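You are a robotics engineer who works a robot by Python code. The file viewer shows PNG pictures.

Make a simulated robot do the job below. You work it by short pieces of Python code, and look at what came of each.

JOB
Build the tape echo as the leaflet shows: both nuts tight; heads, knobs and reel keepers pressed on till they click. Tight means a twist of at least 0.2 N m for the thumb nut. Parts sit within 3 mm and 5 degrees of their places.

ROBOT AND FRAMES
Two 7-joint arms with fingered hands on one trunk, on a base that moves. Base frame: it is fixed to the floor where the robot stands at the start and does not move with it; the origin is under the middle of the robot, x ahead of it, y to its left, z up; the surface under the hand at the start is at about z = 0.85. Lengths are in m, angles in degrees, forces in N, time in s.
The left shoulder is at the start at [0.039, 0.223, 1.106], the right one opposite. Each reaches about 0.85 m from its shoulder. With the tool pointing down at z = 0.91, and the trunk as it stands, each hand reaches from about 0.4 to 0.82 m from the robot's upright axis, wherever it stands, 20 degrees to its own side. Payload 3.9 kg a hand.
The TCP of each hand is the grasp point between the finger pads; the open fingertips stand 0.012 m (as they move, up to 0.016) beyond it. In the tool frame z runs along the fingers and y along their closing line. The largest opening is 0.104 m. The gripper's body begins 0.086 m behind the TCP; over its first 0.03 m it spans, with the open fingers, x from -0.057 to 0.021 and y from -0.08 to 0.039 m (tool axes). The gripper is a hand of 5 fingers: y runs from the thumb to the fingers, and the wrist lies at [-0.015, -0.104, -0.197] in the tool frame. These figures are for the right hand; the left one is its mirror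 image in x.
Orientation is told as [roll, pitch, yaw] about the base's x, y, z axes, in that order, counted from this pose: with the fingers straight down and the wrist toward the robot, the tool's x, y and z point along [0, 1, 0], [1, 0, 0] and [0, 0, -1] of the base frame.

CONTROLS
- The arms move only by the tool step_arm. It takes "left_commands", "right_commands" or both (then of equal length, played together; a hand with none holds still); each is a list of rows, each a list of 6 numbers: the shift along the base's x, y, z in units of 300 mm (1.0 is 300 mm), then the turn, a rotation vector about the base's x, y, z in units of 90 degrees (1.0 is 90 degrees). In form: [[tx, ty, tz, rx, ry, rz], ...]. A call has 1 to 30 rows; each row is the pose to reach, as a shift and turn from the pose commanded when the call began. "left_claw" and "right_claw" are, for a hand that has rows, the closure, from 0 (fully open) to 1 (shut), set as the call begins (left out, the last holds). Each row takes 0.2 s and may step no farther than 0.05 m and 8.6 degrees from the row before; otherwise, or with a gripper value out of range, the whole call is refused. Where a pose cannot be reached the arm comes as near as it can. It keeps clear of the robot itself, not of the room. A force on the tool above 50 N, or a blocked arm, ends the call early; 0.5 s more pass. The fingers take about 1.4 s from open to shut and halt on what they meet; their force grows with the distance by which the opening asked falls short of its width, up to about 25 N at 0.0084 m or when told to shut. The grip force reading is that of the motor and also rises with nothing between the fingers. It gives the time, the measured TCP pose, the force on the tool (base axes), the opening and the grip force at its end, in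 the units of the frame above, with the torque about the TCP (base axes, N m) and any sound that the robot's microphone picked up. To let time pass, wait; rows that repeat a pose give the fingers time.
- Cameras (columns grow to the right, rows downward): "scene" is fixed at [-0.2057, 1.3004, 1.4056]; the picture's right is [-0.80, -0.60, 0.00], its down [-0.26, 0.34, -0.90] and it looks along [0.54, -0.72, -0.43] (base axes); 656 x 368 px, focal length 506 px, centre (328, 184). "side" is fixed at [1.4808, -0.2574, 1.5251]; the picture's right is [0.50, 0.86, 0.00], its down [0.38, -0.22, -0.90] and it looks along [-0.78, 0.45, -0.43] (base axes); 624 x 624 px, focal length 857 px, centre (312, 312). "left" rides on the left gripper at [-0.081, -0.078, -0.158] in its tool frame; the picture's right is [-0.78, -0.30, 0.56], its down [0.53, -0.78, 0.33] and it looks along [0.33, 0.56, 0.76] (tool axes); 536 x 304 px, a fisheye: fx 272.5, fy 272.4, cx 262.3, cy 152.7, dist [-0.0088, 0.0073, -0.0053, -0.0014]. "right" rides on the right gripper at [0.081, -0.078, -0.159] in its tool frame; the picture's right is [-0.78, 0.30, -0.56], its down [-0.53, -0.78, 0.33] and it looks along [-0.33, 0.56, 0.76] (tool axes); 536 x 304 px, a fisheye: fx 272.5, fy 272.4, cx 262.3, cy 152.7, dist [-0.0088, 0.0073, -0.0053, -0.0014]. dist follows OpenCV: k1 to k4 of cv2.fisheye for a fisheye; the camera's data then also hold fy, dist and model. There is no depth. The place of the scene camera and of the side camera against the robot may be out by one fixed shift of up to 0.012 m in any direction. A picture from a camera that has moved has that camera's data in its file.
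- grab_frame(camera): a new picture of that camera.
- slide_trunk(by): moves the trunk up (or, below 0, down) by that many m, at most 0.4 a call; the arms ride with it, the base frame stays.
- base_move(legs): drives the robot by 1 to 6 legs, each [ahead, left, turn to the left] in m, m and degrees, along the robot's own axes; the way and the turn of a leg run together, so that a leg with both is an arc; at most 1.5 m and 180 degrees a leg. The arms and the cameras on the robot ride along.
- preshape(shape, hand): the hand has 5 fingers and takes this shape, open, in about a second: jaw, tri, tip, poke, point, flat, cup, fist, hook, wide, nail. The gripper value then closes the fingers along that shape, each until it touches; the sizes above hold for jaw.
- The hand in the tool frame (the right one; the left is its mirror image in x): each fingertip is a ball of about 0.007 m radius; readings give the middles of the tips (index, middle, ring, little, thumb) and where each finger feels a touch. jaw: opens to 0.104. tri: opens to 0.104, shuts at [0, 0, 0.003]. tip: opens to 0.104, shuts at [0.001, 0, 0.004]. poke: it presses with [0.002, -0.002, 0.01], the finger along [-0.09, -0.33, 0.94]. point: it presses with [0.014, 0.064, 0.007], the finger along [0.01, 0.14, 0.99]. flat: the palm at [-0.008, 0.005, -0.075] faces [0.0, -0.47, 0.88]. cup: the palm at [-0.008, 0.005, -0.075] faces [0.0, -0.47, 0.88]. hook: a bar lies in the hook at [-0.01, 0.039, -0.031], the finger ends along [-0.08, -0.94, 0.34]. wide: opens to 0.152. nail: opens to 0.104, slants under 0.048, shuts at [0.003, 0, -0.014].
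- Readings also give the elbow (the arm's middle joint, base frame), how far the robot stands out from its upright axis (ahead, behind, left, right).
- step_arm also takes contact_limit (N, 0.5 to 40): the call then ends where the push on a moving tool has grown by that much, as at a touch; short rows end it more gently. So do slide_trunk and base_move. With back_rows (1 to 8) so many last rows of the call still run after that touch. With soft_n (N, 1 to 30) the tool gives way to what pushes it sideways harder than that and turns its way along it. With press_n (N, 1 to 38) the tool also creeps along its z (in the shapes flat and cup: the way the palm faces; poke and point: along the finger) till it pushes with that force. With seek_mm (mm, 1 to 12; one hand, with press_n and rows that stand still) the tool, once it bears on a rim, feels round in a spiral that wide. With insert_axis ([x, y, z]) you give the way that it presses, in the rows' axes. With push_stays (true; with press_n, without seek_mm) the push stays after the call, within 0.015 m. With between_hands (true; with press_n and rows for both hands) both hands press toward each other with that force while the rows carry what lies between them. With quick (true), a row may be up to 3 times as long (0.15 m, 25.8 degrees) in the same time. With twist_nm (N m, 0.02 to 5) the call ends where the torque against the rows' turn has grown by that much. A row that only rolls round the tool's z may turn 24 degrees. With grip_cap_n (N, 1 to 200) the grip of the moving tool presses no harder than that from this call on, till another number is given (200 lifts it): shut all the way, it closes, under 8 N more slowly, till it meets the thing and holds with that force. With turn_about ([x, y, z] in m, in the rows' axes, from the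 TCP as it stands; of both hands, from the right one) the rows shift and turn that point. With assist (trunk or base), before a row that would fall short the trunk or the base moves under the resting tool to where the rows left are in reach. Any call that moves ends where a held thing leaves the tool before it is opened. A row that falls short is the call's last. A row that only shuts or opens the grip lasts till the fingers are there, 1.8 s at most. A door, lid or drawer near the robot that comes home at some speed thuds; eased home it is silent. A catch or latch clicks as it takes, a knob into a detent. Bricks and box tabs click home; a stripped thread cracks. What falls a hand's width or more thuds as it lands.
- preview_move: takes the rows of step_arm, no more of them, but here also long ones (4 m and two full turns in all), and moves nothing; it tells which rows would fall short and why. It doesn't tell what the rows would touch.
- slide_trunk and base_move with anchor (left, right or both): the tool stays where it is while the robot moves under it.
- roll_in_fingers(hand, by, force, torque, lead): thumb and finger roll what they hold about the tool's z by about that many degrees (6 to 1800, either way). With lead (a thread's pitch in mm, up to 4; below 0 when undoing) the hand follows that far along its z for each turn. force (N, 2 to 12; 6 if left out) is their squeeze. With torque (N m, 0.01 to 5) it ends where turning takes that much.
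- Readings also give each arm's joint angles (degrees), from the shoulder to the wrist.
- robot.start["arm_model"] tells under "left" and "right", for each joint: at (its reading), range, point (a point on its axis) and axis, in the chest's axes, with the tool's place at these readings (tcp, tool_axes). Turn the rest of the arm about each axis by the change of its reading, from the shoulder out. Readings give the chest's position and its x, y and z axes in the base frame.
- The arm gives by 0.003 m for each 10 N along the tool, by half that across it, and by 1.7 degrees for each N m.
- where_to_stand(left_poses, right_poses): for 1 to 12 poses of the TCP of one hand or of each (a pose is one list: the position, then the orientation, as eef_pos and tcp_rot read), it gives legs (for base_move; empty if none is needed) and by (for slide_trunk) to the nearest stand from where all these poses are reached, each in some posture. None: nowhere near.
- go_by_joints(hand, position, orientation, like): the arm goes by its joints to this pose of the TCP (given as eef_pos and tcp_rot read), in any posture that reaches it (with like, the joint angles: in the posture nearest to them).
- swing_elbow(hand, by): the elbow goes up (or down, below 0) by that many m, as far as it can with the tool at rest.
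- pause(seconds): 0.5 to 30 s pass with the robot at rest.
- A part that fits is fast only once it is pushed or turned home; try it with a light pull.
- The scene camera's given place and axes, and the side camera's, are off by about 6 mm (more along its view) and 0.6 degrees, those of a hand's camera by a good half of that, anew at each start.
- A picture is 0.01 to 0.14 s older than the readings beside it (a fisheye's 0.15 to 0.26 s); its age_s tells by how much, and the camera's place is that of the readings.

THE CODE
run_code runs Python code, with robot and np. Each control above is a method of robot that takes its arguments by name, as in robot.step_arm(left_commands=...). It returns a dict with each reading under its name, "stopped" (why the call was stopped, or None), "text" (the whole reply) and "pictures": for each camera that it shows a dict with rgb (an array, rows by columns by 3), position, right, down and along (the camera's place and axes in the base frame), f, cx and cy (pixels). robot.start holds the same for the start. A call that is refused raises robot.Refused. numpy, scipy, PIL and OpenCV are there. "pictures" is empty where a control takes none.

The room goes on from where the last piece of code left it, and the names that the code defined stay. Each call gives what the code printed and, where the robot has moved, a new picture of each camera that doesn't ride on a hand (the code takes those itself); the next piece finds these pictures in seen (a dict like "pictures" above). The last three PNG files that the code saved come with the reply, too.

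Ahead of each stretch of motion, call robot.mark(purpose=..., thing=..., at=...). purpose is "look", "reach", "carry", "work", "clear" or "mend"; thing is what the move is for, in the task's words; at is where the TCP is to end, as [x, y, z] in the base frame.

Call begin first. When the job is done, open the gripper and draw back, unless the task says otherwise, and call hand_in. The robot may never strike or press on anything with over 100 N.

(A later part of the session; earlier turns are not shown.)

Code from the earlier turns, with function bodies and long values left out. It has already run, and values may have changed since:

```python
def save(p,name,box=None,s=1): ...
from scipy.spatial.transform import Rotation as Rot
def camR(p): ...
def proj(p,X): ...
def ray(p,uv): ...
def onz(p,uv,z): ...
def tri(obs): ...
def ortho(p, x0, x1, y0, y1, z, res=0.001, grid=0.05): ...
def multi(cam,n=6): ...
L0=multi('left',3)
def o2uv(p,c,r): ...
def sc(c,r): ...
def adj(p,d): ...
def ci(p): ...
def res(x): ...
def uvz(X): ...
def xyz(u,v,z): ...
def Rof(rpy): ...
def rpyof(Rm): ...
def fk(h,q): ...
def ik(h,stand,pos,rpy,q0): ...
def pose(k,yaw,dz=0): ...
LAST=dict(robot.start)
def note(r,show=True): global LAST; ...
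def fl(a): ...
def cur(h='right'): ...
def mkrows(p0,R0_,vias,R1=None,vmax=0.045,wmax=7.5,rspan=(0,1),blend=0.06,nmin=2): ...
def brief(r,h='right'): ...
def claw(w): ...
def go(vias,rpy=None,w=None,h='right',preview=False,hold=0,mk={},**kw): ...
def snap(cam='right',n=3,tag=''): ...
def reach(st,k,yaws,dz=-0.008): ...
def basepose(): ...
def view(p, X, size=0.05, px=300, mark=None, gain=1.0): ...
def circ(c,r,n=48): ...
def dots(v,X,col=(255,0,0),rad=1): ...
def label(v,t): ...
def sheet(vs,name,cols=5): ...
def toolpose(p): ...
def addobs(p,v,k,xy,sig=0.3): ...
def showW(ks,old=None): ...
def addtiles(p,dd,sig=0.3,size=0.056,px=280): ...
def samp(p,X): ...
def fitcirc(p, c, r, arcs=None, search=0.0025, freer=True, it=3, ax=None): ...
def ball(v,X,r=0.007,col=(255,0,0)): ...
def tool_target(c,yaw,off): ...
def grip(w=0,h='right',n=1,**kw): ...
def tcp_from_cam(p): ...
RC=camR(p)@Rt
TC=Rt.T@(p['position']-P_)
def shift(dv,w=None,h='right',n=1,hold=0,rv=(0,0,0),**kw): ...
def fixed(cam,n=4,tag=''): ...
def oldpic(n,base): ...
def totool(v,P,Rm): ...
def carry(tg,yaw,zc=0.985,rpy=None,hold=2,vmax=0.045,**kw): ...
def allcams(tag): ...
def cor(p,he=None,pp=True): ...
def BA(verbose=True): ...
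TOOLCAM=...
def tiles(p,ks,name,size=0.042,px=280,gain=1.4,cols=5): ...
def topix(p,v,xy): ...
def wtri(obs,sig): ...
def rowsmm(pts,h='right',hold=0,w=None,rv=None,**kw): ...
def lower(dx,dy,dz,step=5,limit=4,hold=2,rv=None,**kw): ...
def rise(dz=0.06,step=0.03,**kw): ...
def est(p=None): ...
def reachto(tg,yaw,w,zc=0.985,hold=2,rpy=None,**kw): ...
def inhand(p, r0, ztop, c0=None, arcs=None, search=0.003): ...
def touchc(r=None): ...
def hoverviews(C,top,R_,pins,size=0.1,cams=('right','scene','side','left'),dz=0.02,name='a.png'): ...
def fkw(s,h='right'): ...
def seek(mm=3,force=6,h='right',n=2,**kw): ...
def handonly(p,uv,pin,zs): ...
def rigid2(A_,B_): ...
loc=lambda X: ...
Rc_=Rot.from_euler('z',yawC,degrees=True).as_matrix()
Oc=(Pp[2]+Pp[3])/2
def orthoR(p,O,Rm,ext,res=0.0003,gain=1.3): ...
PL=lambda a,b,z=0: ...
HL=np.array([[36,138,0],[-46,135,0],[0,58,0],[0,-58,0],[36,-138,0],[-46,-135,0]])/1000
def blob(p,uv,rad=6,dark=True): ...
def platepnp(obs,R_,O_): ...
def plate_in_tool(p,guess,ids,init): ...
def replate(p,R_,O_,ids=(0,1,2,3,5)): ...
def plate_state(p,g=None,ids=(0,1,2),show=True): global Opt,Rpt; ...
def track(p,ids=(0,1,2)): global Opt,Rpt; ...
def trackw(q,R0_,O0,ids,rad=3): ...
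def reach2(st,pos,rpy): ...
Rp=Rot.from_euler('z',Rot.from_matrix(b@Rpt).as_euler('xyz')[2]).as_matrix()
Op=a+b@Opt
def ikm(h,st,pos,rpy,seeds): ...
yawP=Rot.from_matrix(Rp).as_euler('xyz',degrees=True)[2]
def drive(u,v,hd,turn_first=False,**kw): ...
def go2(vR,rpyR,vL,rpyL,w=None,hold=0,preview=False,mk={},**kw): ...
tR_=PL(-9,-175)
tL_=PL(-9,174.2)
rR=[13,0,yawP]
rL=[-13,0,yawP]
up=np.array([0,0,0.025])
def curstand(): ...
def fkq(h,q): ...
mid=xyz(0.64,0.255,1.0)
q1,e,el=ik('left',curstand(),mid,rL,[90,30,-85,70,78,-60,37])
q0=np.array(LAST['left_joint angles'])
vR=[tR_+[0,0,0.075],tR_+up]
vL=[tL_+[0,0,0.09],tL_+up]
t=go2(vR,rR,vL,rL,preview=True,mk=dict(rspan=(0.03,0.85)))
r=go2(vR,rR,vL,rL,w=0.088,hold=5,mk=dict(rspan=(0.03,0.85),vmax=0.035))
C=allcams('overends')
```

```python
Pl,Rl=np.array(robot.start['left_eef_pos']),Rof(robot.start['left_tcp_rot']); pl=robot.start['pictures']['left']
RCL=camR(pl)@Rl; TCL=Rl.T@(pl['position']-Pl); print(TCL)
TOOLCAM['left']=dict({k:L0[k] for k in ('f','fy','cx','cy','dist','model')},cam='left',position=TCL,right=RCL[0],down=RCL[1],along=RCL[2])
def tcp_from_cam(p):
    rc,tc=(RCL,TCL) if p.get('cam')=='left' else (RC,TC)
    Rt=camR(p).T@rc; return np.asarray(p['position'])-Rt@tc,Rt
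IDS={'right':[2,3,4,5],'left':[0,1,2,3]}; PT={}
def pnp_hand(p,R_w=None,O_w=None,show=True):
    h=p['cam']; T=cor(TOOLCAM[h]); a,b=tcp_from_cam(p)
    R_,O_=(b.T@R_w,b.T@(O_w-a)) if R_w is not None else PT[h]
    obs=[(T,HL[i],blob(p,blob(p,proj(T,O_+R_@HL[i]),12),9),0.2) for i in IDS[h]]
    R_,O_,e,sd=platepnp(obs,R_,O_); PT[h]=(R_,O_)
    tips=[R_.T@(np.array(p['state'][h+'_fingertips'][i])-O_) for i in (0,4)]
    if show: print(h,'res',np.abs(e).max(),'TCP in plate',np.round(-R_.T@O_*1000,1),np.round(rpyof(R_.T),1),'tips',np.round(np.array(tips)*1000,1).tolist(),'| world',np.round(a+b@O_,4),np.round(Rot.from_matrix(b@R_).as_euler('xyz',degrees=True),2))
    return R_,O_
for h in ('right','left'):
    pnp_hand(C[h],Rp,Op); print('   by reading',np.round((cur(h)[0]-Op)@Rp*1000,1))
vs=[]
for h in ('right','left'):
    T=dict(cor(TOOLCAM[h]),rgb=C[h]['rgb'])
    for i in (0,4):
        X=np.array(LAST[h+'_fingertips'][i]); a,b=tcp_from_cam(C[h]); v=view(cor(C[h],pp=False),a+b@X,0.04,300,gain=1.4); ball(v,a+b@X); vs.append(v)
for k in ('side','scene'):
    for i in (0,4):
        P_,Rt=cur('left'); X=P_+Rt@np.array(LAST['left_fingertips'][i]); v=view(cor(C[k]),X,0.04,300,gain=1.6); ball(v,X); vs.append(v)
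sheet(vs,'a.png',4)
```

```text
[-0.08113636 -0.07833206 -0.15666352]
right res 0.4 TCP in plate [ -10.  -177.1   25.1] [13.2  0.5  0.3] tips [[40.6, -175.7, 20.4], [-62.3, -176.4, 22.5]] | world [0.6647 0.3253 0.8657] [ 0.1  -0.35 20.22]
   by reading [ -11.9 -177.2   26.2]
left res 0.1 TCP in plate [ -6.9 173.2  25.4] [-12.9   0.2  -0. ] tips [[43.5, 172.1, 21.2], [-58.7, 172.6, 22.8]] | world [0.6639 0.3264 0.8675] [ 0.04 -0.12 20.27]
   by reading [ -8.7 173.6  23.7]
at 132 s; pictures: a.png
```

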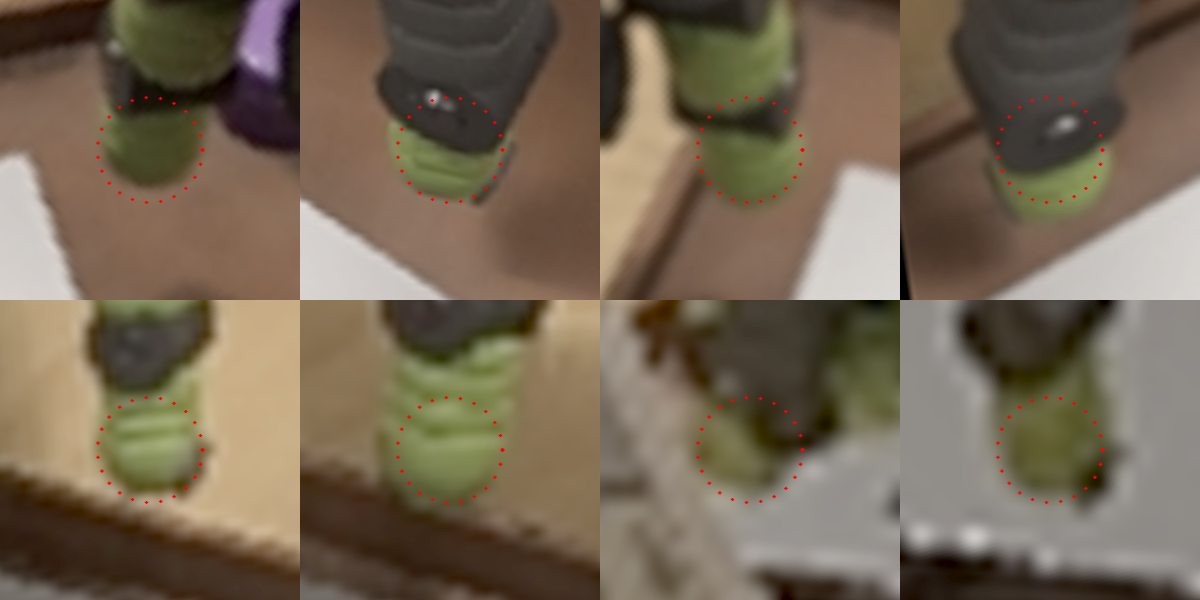

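```python
def rows2(pR,pL,rvR=None,rvL=None,hold=0,F=None,w=None,**kw):
    F=Rp if F is None else F
    def mk(P,rv): 
        rows=[fl(np.r_[F@np.array(p,float)/300.,np.zeros(3) if rv is None else F@np.array(rv[i],float)/90.]) for i,p in enumerate(P)]; return rows+[rows[-1]]*hold
    k=dict(right_commands=mk(pR,rvR),left_commands=mk(pL,rvL))
    if w is not None: k.update(right_claw=claw(w),left_claw=claw(w))
    r=note(robot.step_arm(**k,**kw)); print('t',r['clock'],'stopped',r['stopped'])
    for h in ('right','left'):
        print(h,'pos',r[h+'_eef_pos'],r[h+'_tcp_rot'],'F(plate axes)',np.round(np.array(r.get(h+'_mean force',r[h+'_ft_force']))@F,1),'T',np.round(np.array(r[h+'_wrist_torque'])@F,2),'tips',[r[h+'_fingertips'][i] for i in (0,4)],'touch',[r.get(h+'_touch',[None]*5)[i] for i in (0,4)])
    return r
fr=(0.15,0.4,0.65,0.85,1)
dR=np.array([1.5,2,-25.1]); dL=np.array([0,1.3,-23.8]); rv=[[0,-1*min(1,2*f),0] for f in fr]
lat=lambda d_,f:np.r_[d_[:2]*min(1,2.5*f),d_[2]*f]
r=rows2([lat(dR,f) for f in fr],[lat(dL,f) for f in fr],rv,rv,hold=3,contact_limit=3)
C=allcams('atends')
for h in ('right','left'): pnp_hand(C[h],Rp,Op); print('   by reading',np.round((cur(h)[0]-Op)@Rp*1000,1))
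def tipviews(C,name='a.png'):
    vs=[]
    for k,h in (('right','right'),('left','left'),('side','right'),('side','left')):
        P_,Rt=cur(h); vs.append(view(cor(C[k]),P_,0.17,600,gain=1.5))
    sheet(vs,name,2)
tipviews(C)
```

```text
t 133.8 stopped None
right pos [0.7175, 0.1587, 0.8663] [13.0, -1.0, 20.6] F(plate axes) [ 0.5 -0.2  1.1] T [-0.01  0.05  0.02] tips [[0.0002, 0.0507, 0.0044], [0.0002, -0.0523, 0.0032]] touch [None, [-0.005, -0.0568, 0.0098]]
left pos [0.5961, 0.4865, 0.8679] [-12.6, -1.0, 20.4] F(plate axes) [-0.  -0.3  0. ] T [ 0.    0.01 -0.02] tips [[-0.0001, 0.0504, 0.0042], [0.0, -0.0518, 0.0029]] touch [None, None]
right res 0.5 TCP in plate [  -8.5 -175.4   -0.2] [13.  -0.4  0.3] tips [[42.2, -174.0, -4.1], [-60.8, -174.8, -3.7]] | world [0.664  0.3249 0.8659] [-0.03 -0.43 20.31]
   by reading [  -9.3 -175.2   -0.2]
left res 0.0 TCP in plate [ -7.9 174.6   2.8] [-12.6  -0.7  -0. ] tips [[42.6, 173.6, -0.6], [-59.6, 174.0, -0.7]] | world [0.6642 0.3258 0.8651] [-0.06 -0.12 20.23]
   by reading [ -9.2 174.4   1.4]
at 134 s; pictures: scene, side, a.png
```

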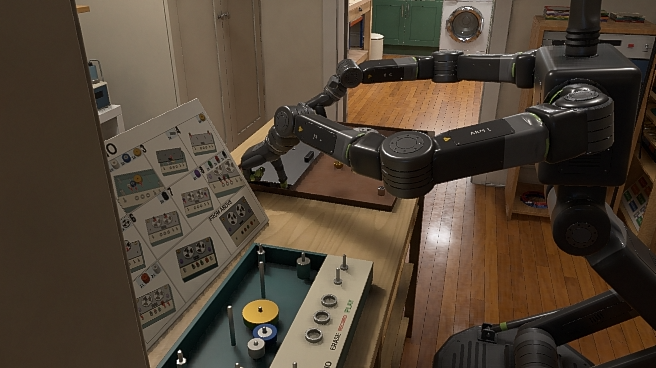

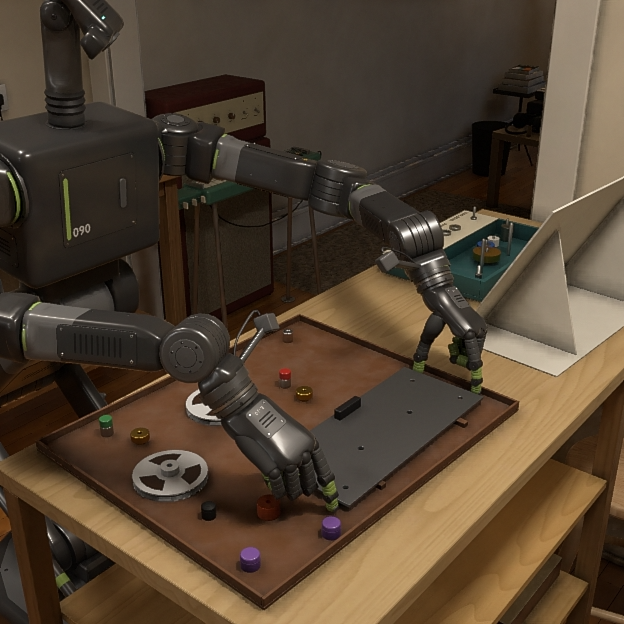

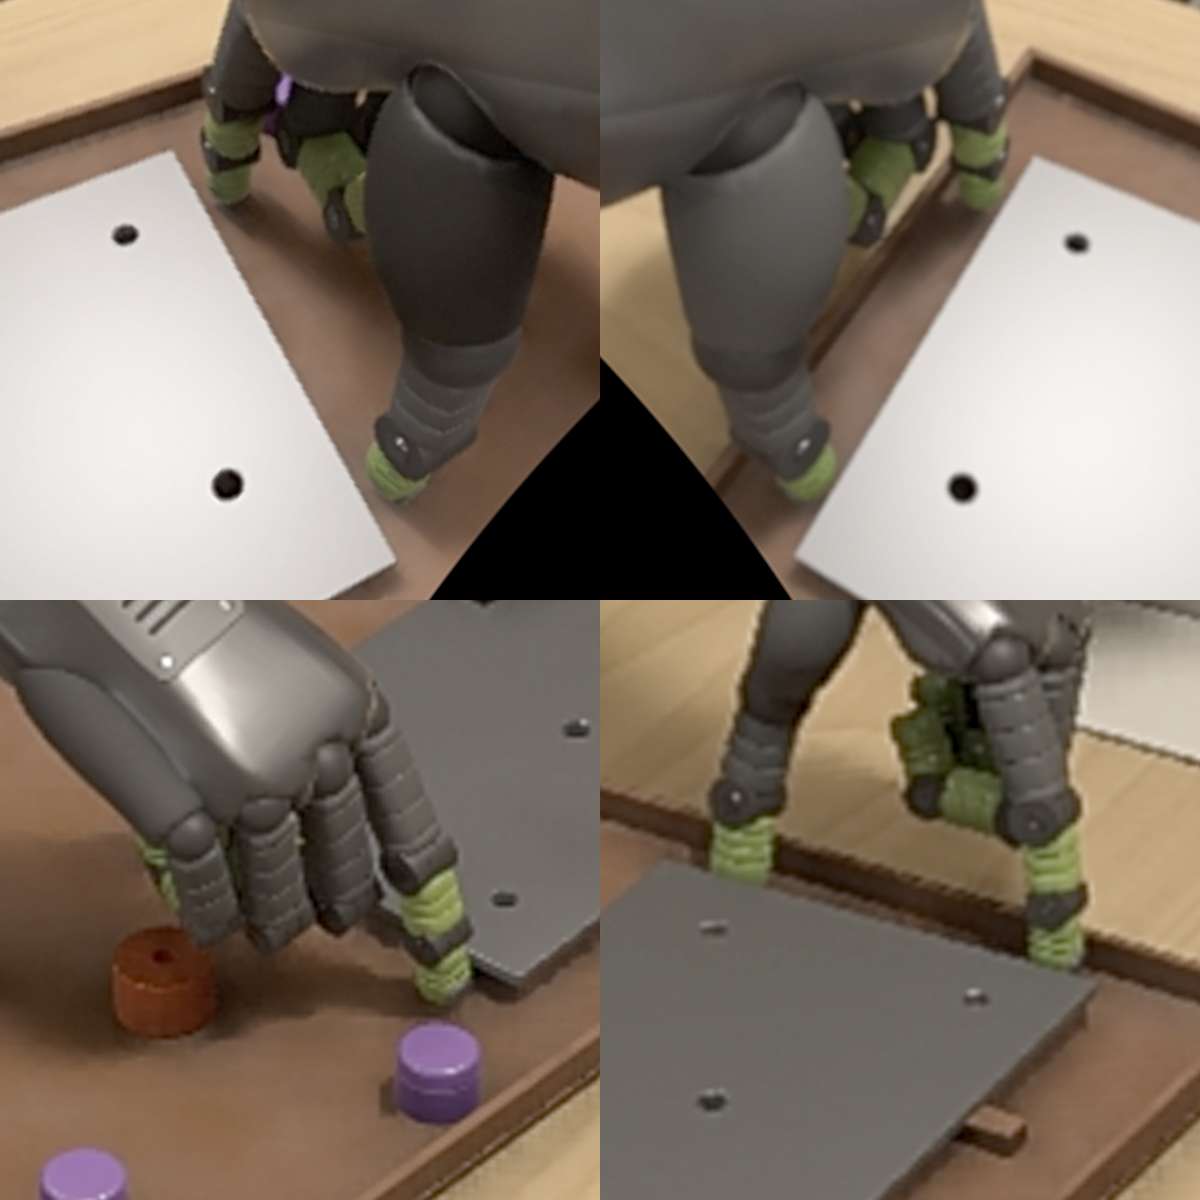

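```python
dR=np.array([0,8.6,0.5]); dL=np.array([0,-7.6,-1.4])
r=rows2([dR*f for f in (0.35,0.7,1)],[dL*f for f in (0.35,0.7,1)],hold=4)
C=allcams('sq1')
for h in ('right','left'): pnp_hand(C[h],Rp,Op)
tipviews(C)
```

```text
t 135.7 stopped None
right pos [0.7146, 0.164, 0.8688] [12.9, -0.7, 20.4] F(plate axes) [-0.7 -3.2  2.8] T [-0.05  0.32  0.01] tips [[0.0, 0.0327, 0.0057], [-0.0003, -0.0391, 0.0054]] touch [[0.0051, 0.0336, 0.0068], [-0.0048, -0.043, 0.01]]
left pos [0.5981, 0.4819, 0.8667] [-12.4, -0.9, 20.3] F(plate axes) [0.  3.7 1.8] T [ 0.03  0.1  -0.02] tips [[0.0001, 0.0508, 0.0042], [0.001, -0.0514, 0.003]] touch [[-0.0047, 0.0515, 0.0051], [0.0, -0.0542, 0.006]]
right res 0.7 TCP in plate [  -9.4 -168.8    2. ] [12.9 -0.4  0.2] tips [[23.3, -167.4, -3.3], [-48.5, -168.0, -3.6]] | world [0.6644 0.3245 0.8669] [ 0.06 -0.19 20.27]
left res 0.2 TCP in plate [ -8.2 169.8   1.6] [-12.4  -0.7   0. ] tips [[42.6, 169.0, -2.0], [-59.6, 170.1, -2.1]] | world [0.6634 0.3263 0.8657] [-0.03 -0.17 20.26]
at 136 s; pictures: scene, side, a.png
```

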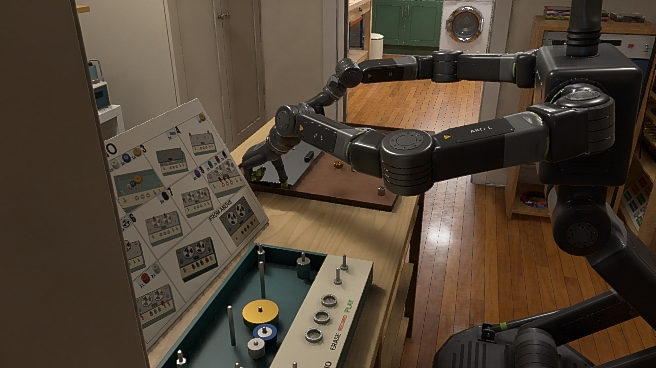

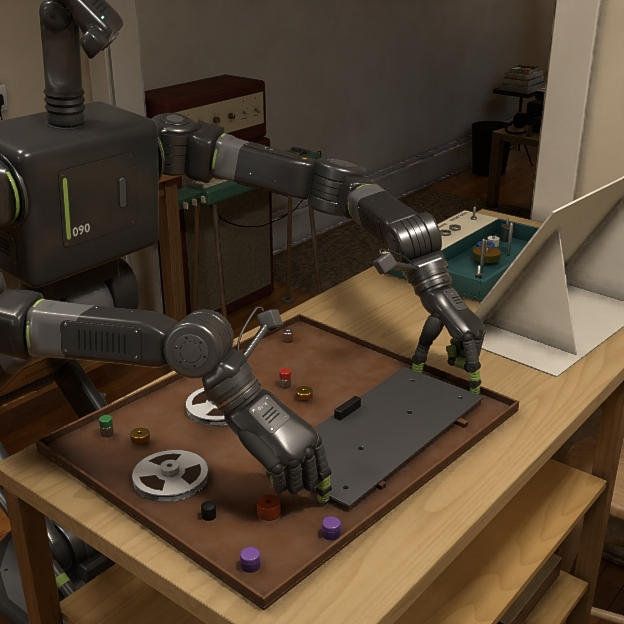

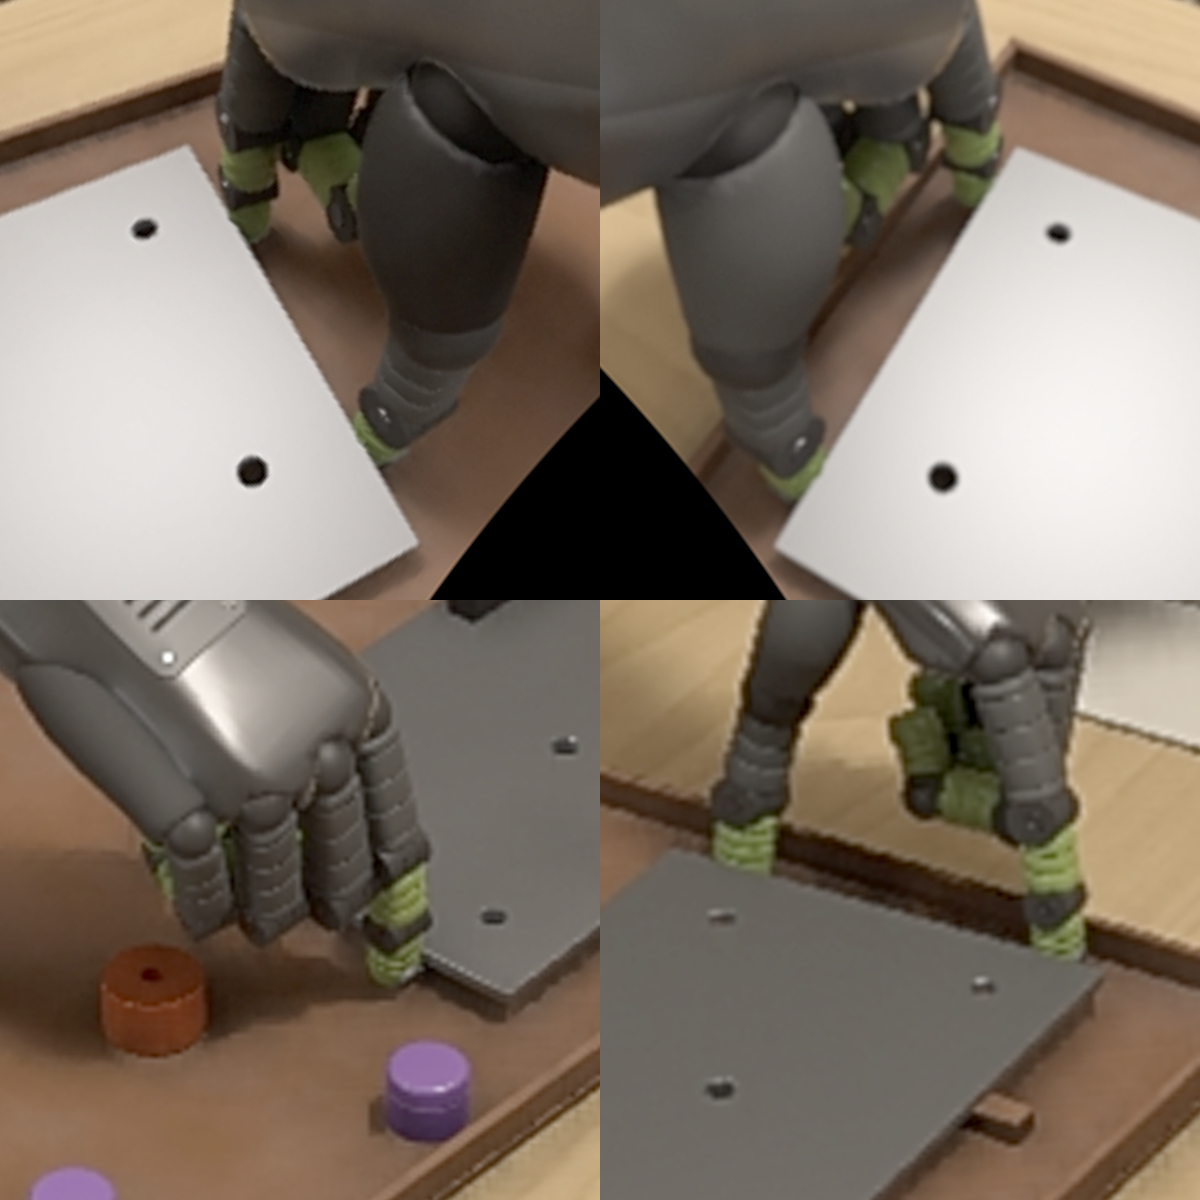

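```python
print({k:LAST[k] for k in LAST if 'grip' in k})
r=note(robot.pause(seconds=0.5))
print({k:r[k] for k in r if 'grip' in k or 'touch' in k or 'mean' in k},r['right_fingertips'],r['left_fingertips'])
```

```text
{'left_grip_width': 0.0879, 'left_gripper_force': 0.0, 'right_grip_width': 0.084, 'right_gripper_force': 5.5}
{'left_mean force': [-2.18, 4.36, 1.69], 'left_grip_width': 0.0853, 'left_gripper_force': 0.0, 'left_touch': [[-0.006, 0.0508, 0.0047], None, None, None, [-0.0017, -0.054, 0.0054]], 'right_mean force': [1.36, -3.21, 3.85], 'right_grip_width': 0.0854, 'right_gripper_force': 1.6, 'right_touch': [[0.0041, 0.0448, 0.0053], None, None, None, [-0.0027, -0.0476, 0.0089]]} [[-0.0013, 0.0449, 0.0055], [-0.0091, -0.0028, -0.0542], [-0.0249, -0.0075, -0.0623], [-0.0359, -0.0069, -0.0683], [-0.0018, -0.0442, 0.0036]] [[0.0001, 0.0508, 0.0042], [0.0092, -0.0035, -0.0465], [0.0245, -0.0073, -0.0544], [0.0366, -0.0078, -0.0622], [0.0002, -0.0531, 0.0017]]
at 136 s; pictures: scene, side
```

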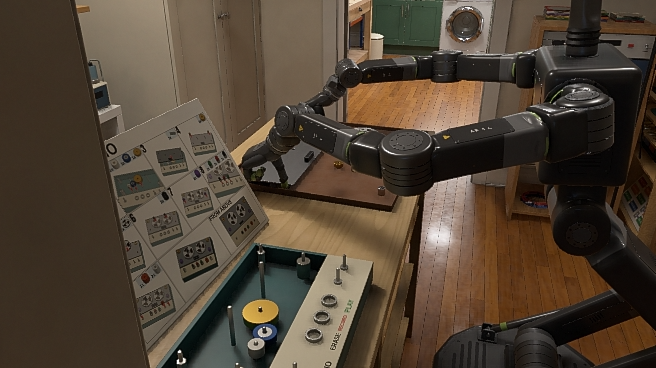

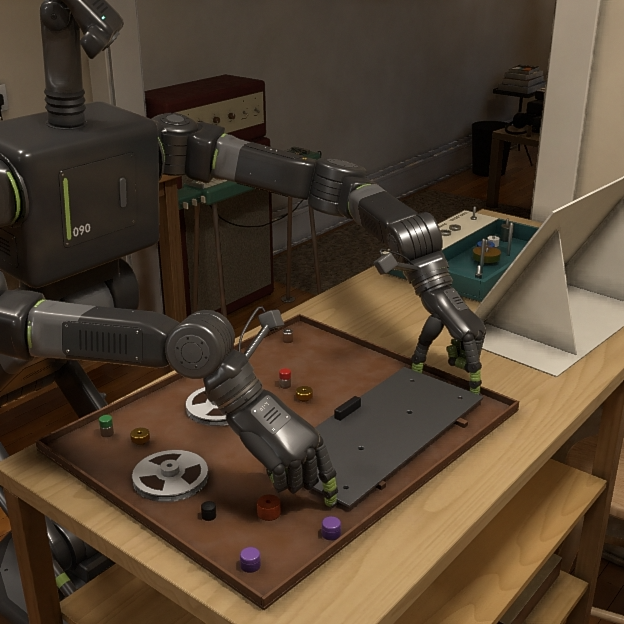

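```python
def mid_from_right(): return fl((cur('left')[0]-cur('right')[0])/2)
robot.mark(purpose='carry',thing='deck plate',at=fl(Oc+Rc_@np.array([-0.009,-0.169,-0.032])))
r=rows2([[0,0,0.6]],[[0,0,0.3]],hold=7,press_n=12,between_hands=True)
print({k:r[k] for k in r if 'grip' in k}); brief(r)
C=allcams('sq2')
for h in ('right','left'): pnp_hand(C[h],Rp,Op)
tipviews(C)
```

```text
t 138.4 stopped None
right pos [0.7144, 0.1687, 0.868] [12.6, -0.9, 20.0] F(plate axes) [ 0.2 -9.   1.5] T [-0.06  0.11 -0.12] tips [[-0.0029, 0.0491, 0.0045], [-0.0047, -0.0486, 0.0023]] touch [[0.002, 0.049, 0.003], [-0.0015, -0.0499, 0.0063]]
left pos [0.6001, 0.4784, 0.868] [-12.3, -0.5, 21.0] F(plate axes) [-1.  10.6  3.6] T [0.12 0.36 0.14] tips [[0.0041, 0.0377, 0.0062], [0.0046, -0.0417, 0.004]] touch [[-0.0018, 0.0381, 0.0061], [0.0064, -0.0434, 0.0085]]
{'left_grip_width': 0.087, 'left_gripper_force': 6.2, 'right_grip_width': 0.0862, 'right_gripper_force': 0.1}
t 138.4 stopped: None | pos [0.7144, 0.1687, 0.868] rot [12.6, -0.9, 20.0] F [3.0, -9.8, 1.8] T [-0.09, 0.08, -0.12] w 0.0862 g 0.1
   extra {'left_mean force': [-4.64, 9.58, 3.56], 'left_touch': [[-0.0018, 0.0381, 0.0061], None, None, None, [0.0064, -0.0434, 0.0085]], 'right_mean force': [3.34, -8.35, 1.48], 'right_touch': [[0.002, 0.049, 0.003], None, None, None, [-0.0015, -0.0499, 0.0063]], "left joints allow a turn about the tool's z of": [50.0, -70.0], "right joints allow a turn about the tool's z of": [70.0, -10.0]}
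right res 0.5 TCP in plate [  -9.3 -164.5    0.8] [12.6 -0.6 -0.5] tips [[39.9, -166.8, -3.7], [-57.8, -168.2, -3.0]] | world [0.6638 0.3254 0.8659] [ 0.04 -0.1  20.52]
left res 0.1 TCP in plate [ -6.4 166.9   3.4] [-12.3  -0.7   0.2] tips [[31.3, 169.7, -3.1], [-48.1, 170.4, -1.9]] | world [0.6623 0.3249 0.8655] [ 0.08  0.22 20.5 ]
at 138 s; pictures: scene, side, a.png
```

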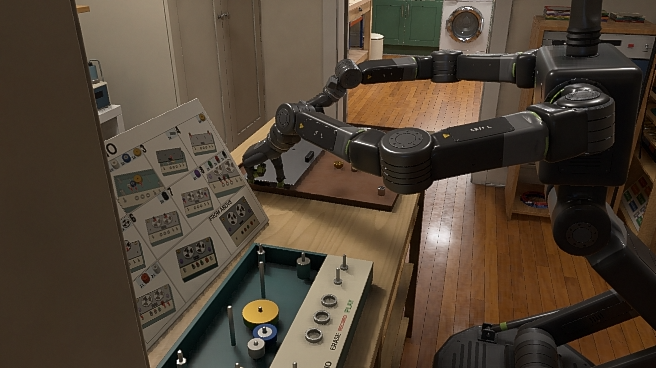

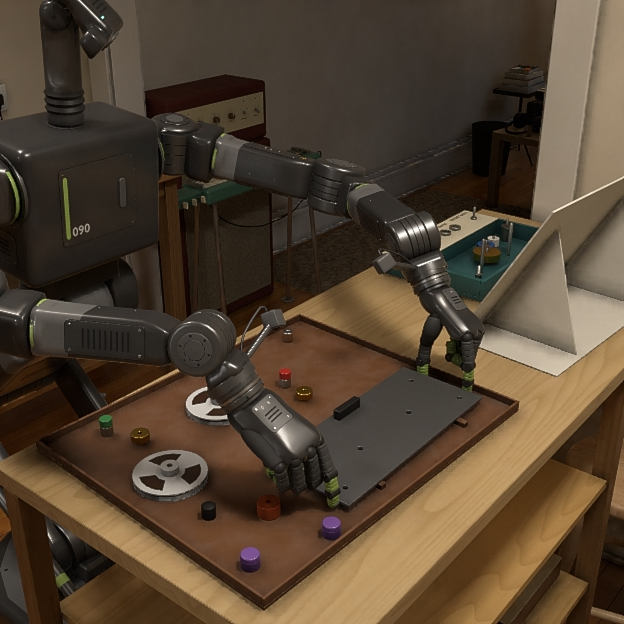

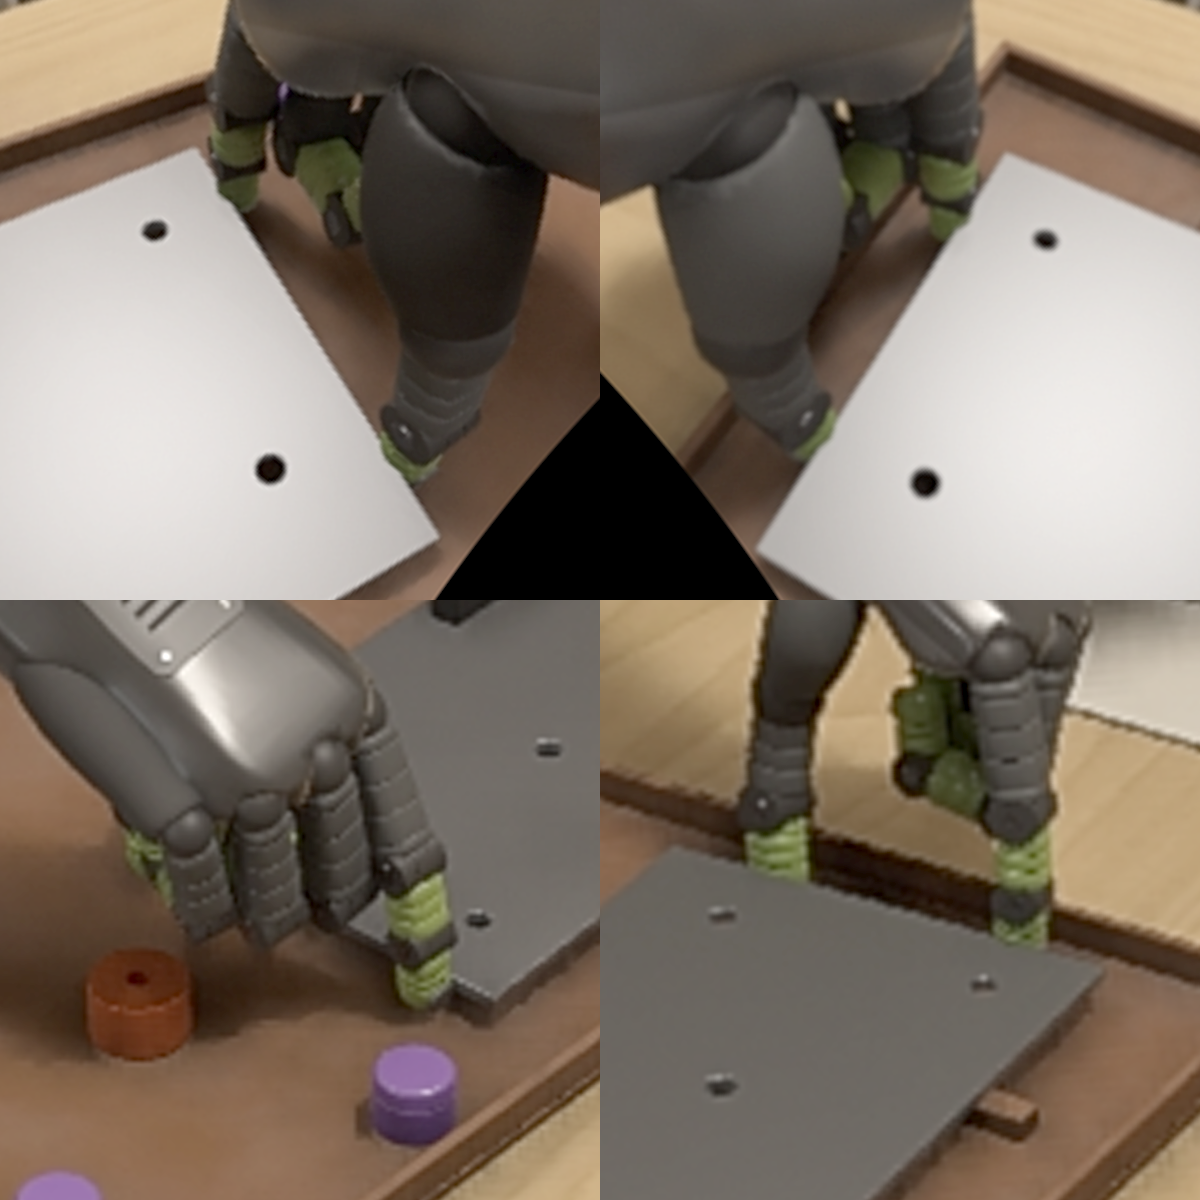

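```python
r=rows2([[0,0,0]],[[0,0,0]],hold=7,press_n=14,between_hands=True,grip_cap_n=1)
print({k:r[k] for k in r if 'grip' in k})
for i in range(2):
    r=note(robot.pause(seconds=0.7)); print({k:r[k] for k in r if 'grip' in k or 'mean' in k},[r[h+'_fingertips'][i] for h in ('right','left') for i in (0,4)])
C=allcams('sq3')
for h in ('right','left'): pnp_hand(C[h],Rp,Op)
```

```text
t 140.2 stopped None
right pos [0.7141, 0.1705, 0.8666] [12.6, -0.9, 19.7] F(plate axes) [ -0.3 -12.5   2.2] T [-0.05  0.09 -0.1 ] tips [[-0.0036, 0.0478, 0.0043], [-0.0061, -0.0497, 0.0032]] touch [[0.0012, 0.0486, 0.003], [-0.0032, -0.0501, 0.0054]]
left pos [0.6006, 0.4773, 0.8685] [-12.3, -0.7, 21.0] F(plate axes) [ 0.9 12.8  4.2] T [0.1  0.16 0.15] tips [[0.0039, 0.0476, 0.0031], [0.006, -0.0477, 0.0031]] touch [[-0.0005, 0.0471, 0.0043], [0.0065, -0.0488, 0.0067]]
{'left_grip_width': 0.0863, 'left_gripper_force': 0.3, 'right_grip_width': 0.0863, 'right_gripper_force': 0.4}
{'left_mean force': [-3.75, 13.01, 4.24], 'left_grip_width': 0.0863, 'left_gripper_force': 0.1, 'right_mean force': [4.71, -13.34, 2.09], 'right_grip_width': 0.0863, 'right_gripper_force': 0.3} [[-0.0036, 0.0478, 0.0043], [-0.0061, -0.0497, 0.0032], [0.0039, 0.0476, 0.0031], [0.0073, -0.0472, 0.0025]]
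{'left_mean force': [-3.82, 12.95, 3.87], 'left_grip_width': 0.0863, 'left_gripper_force': 0.3, 'right_mean force': [4.71, -13.13, 2.26], 'right_grip_width': 0.0863, 'right_gripper_force': 0.4} [[-0.0036, 0.0478, 0.0043], [-0.0061, -0.0497, 0.0032], [0.0039, 0.0476, 0.0031], [0.0073, -0.0472, 0.0025]]
right res 0.5 TCP in plate [  -8.8 -163.3    0.6] [12.5 -0.5 -0.3] tips [[39.1, -166.2, -4.0], [-58.4, -168.3, -4.3]] | world [0.6644 0.3261 0.8662] [-0.06 -0.29 20.1 ]
left res 0.0 TCP in plate [ -7.7 164.6   2.5] [-12.2  -0.6   0.7] tips [[39.9, 168.3, -0.9], [-54.9, 170.6, -2.0]] | world [0.6654 0.326  0.8662] [ 0.1  -0.1  20.09]
at 142 s; pictures: scene, side
```

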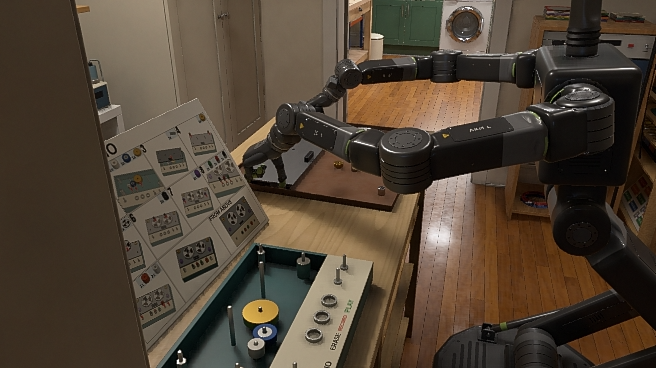

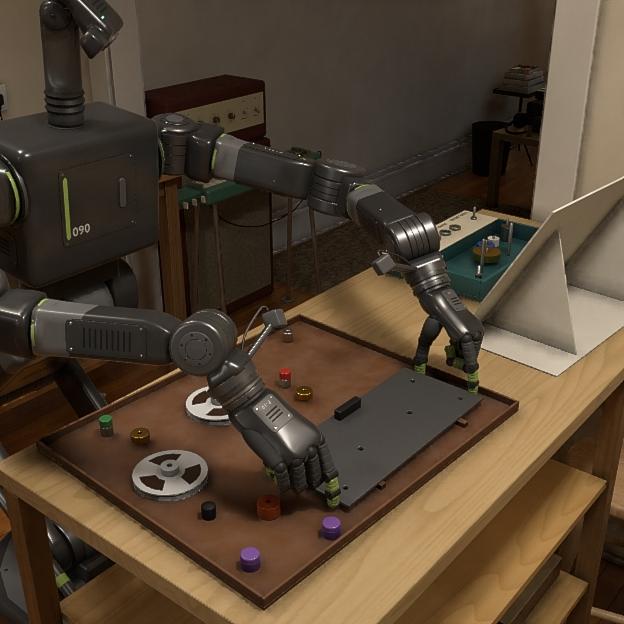

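```python
zs=(2,5,9,13,17,20)
r=rows2([[0,0,z] for z in zs],[[0,0,z] for z in zs],hold=3,press_n=14,between_hands=True)
for i in range(2):
    for h in ('right','left'): pnp_hand(snap(h,2,'lift'))
    if i==0:
        r=note(robot.pause(seconds=1.5)); print({k:r[k] for k in r if 'grip' in k or 'mean' in k or 'touch' in k})
C=allcams('lift'); tipviews(C)
```

```text
t 143.6 stopped None
right pos [0.7147, 0.1693, 0.8844] [12.4, -0.9, 19.6] F(plate axes) [ -0.  -14.   -2.4] T [-0.01 -0.06 -0.21] tips [[-0.0038, 0.0484, 0.0041], [-0.0061, -0.0497, 0.0032]] touch [[0.0013, 0.0494, 0.0036], [-0.0011, -0.0486, 0.0041]]
left pos [0.6012, 0.4765, 0.8832] [-12.2, -0.8, 21.1] F(plate axes) [-0.1 13.6 -2.9] T [0.04 0.02 0.24] tips [[0.0039, 0.0476, 0.0031], [0.0069, -0.0468, 0.0033]] touch [[-0.0009, 0.0483, 0.0037], [0.0009, -0.048, 0.0041]]
right res 0.3 TCP in plate [  -9.4 -163.2    1.7] [12.6  0.2 -0.5] tips [[38.9, -166.4, -3.3], [-59.2, -168.0, -2.6]] | world [0.6662 0.325  0.8813] [-0.23 -0.89 20.08]
left res 0.0 TCP in plate [ -8.9 164.3   3.9] [-12.    0.4   0.7] tips [[38.6, 168.1, -0.2], [-55.8, 169.8, -0.4]] | world [0.6664 0.326  0.8814] [-0.11 -1.11 20.15]
{'left_mean force': [-4.58, 12.73, -2.28], 'left_grip_width': 0.0868, 'left_gripper_force': 0.4, 'left_touch': [[-0.0011, 0.0483, 0.0044], None, None, None, [0.0013, -0.048, 0.0042]], 'right_mean force': [4.6, -12.93, -2.66], 'right_grip_width': 0.0866, 'right_gripper_force': 0.4, 'right_touch': [[0.001, 0.049, 0.0028], None, None, None, [-0.0014, -0.049, 0.0037]]}
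right res 0.3 TCP in plate [  -9.4 -163.2    1.7] [12.5  0.2 -0.5] tips [[38.9, -166.4, -3.3], [-59.2, -168.0, -2.5]] | world [0.6661 0.3251 0.8813] [-0.21 -0.91 20.09]
left res 0.1 TCP in plate [ -8.9 164.3   4. ] [-12.    0.4   0.7] tips [[38.6, 168.1, -0.2], [-55.8, 169.8, -0.4]] | world [0.6663 0.3261 0.8814] [-0.11 -1.11 20.15]
at 145 s; pictures: scene, side, a.png
```

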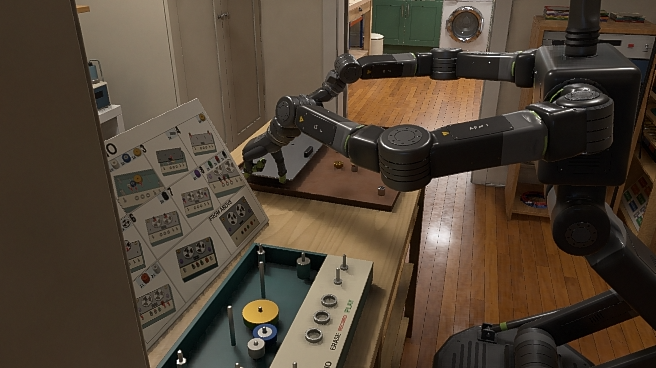

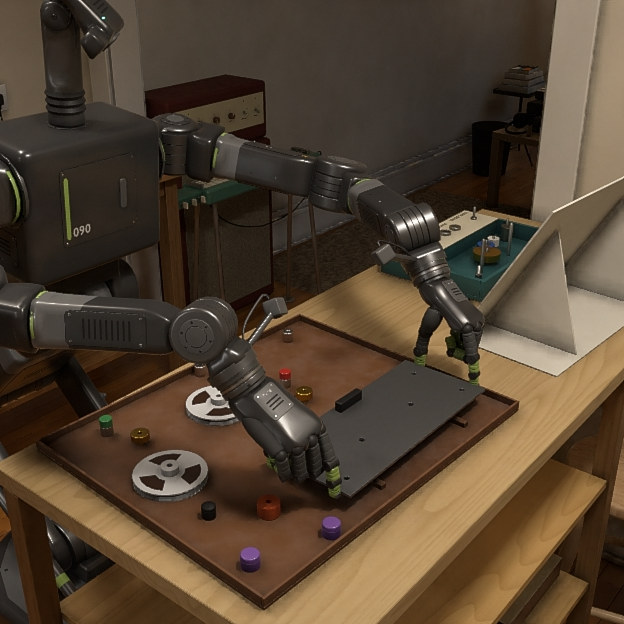

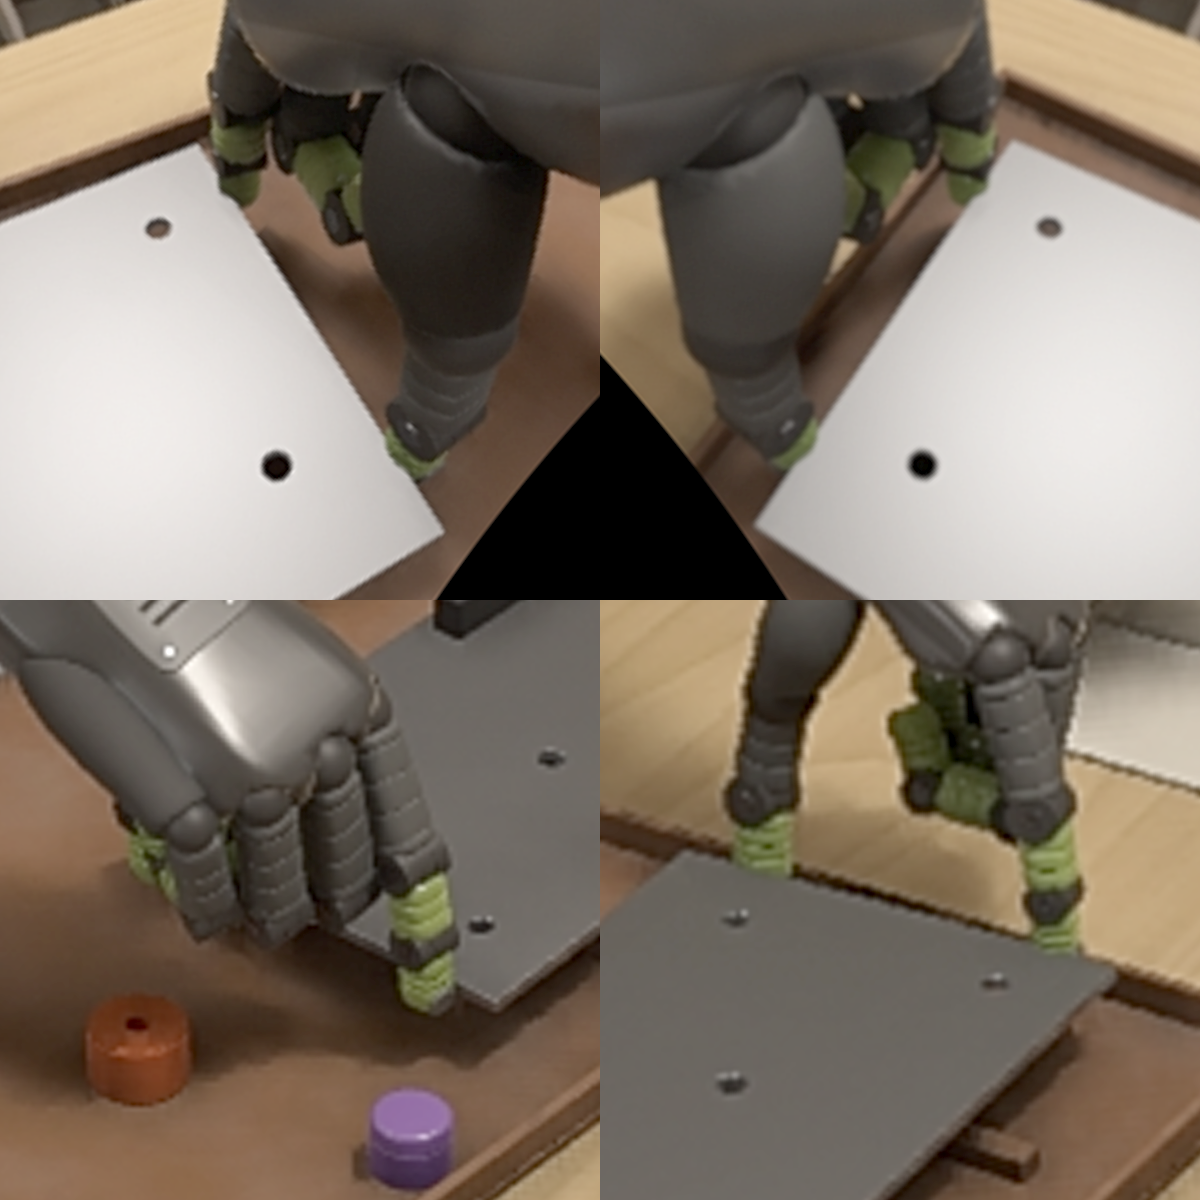

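```python
rows=mkrows(np.zeros(3),np.eye(3),[Rp@np.array([0,0,0.055]),Rp@np.array([-0.148,0,0.087])],Rot.from_rotvec(Rp@np.radians([0,1.0,0])).as_matrix(),vmax=0.02,blend=0.04)
t=robot.preview_move(right_commands=rows,left_commands=rows)['text']; print(len(rows),t.split('\n')[0]); assert 'fall short' not in t
r=note(robot.step_arm(right_commands=rows+[rows[-1]]*2,left_commands=rows+[rows[-1]]*2,press_n=14,between_hands=True)); brief(r); brief({**r,'text':''},'left')
for h in ('right','left'): pnp_hand(snap(h,2,'up'))
print(r['right_joint angles'],r['left_joint angles'],np.round(uvz(r['left_elbow']),2),np.round(uvz(r['right_elbow']),2),r['stands out'])
```

```text
13 every row is in reach
t 148.3 stopped: None | pos [0.575, 0.1197, 0.9722] rot [12.5, 0.0, 19.2] F [5.7, -13.0, -1.0] T [-0.06, -0.06, -0.22] w 0.0867 g 0.7
   extra {'left_mean force': [-4.69, 14.25, -2.54], 'left_touch': [[0.0004, 0.0489, 0.0042], None, None, None, [0.0012, -0.0479, 0.0041]], 'right_mean force': [5.0, -14.39, -2.47], 'right_touch': [[0.0009, 0.0503, 0.0033], None, None, None, [-0.0022, -0.0487, 0.003]], "left joints allow a turn about the tool's z of": [140.0, -150.0], "right joints allow a turn about the tool's z of": [150.0, -30.0]}
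t 148.3 stopped: None | pos [0.4628, 0.4247, 0.9717] rot [-12.4, -0.1, 21.1] F [-5.1, 14.2, -2.9] T [0.05, 0.0, 0.26] w 0.0868 g 0.5
   extra {'left_mean force': [-4.69, 14.25, -2.54], 'left_touch': [[0.0004, 0.0489, 0.0042], None, None, None, [0.0012, -0.0479, 0.0041]], 'right_mean force': [5.0, -14.39, -2.47], 'right_touch': [[0.0009, 0.0503, 0.0033], None, None, None, [-0.0022, -0.0487, 0.003]], "left joints allow a turn about the tool's z of": [140.0, -150.0], "right joints allow a turn about the tool's z of": [150.0, -30.0]}
right res 0.7 TCP in plate [ -10.1 -162.5    2.8] [12.2  1.  -1. ] tips [[39.6, -166.9, -1.4], [-60.0, -167.6, -1.0]] | world [0.5276 0.2737 0.9684] [ 0.26 -0.86 20.34]
left res 0.4 TCP in plate [ -9.3 163.9   4.6] [-11.7   0.8   1. ] tips [[39.7, 168.3, -0.7], [-56.3, 169.2, 0.6]] | world [0.5273 0.274  0.9702] [-0.49 -0.93 20.06]
[95.8, 51.0, -80.2, 104.8, -112.5, 69.6, -118.1] [88.1, 44.5, -70.1, 104.3, 61.8, -76.8, 63.0] [0.3  0.53 1.08] [ 0.28 -0.37  1.11] [0.619, 0.403, 0.513, 0.537]
at 148 s; pictures: scene, side
```

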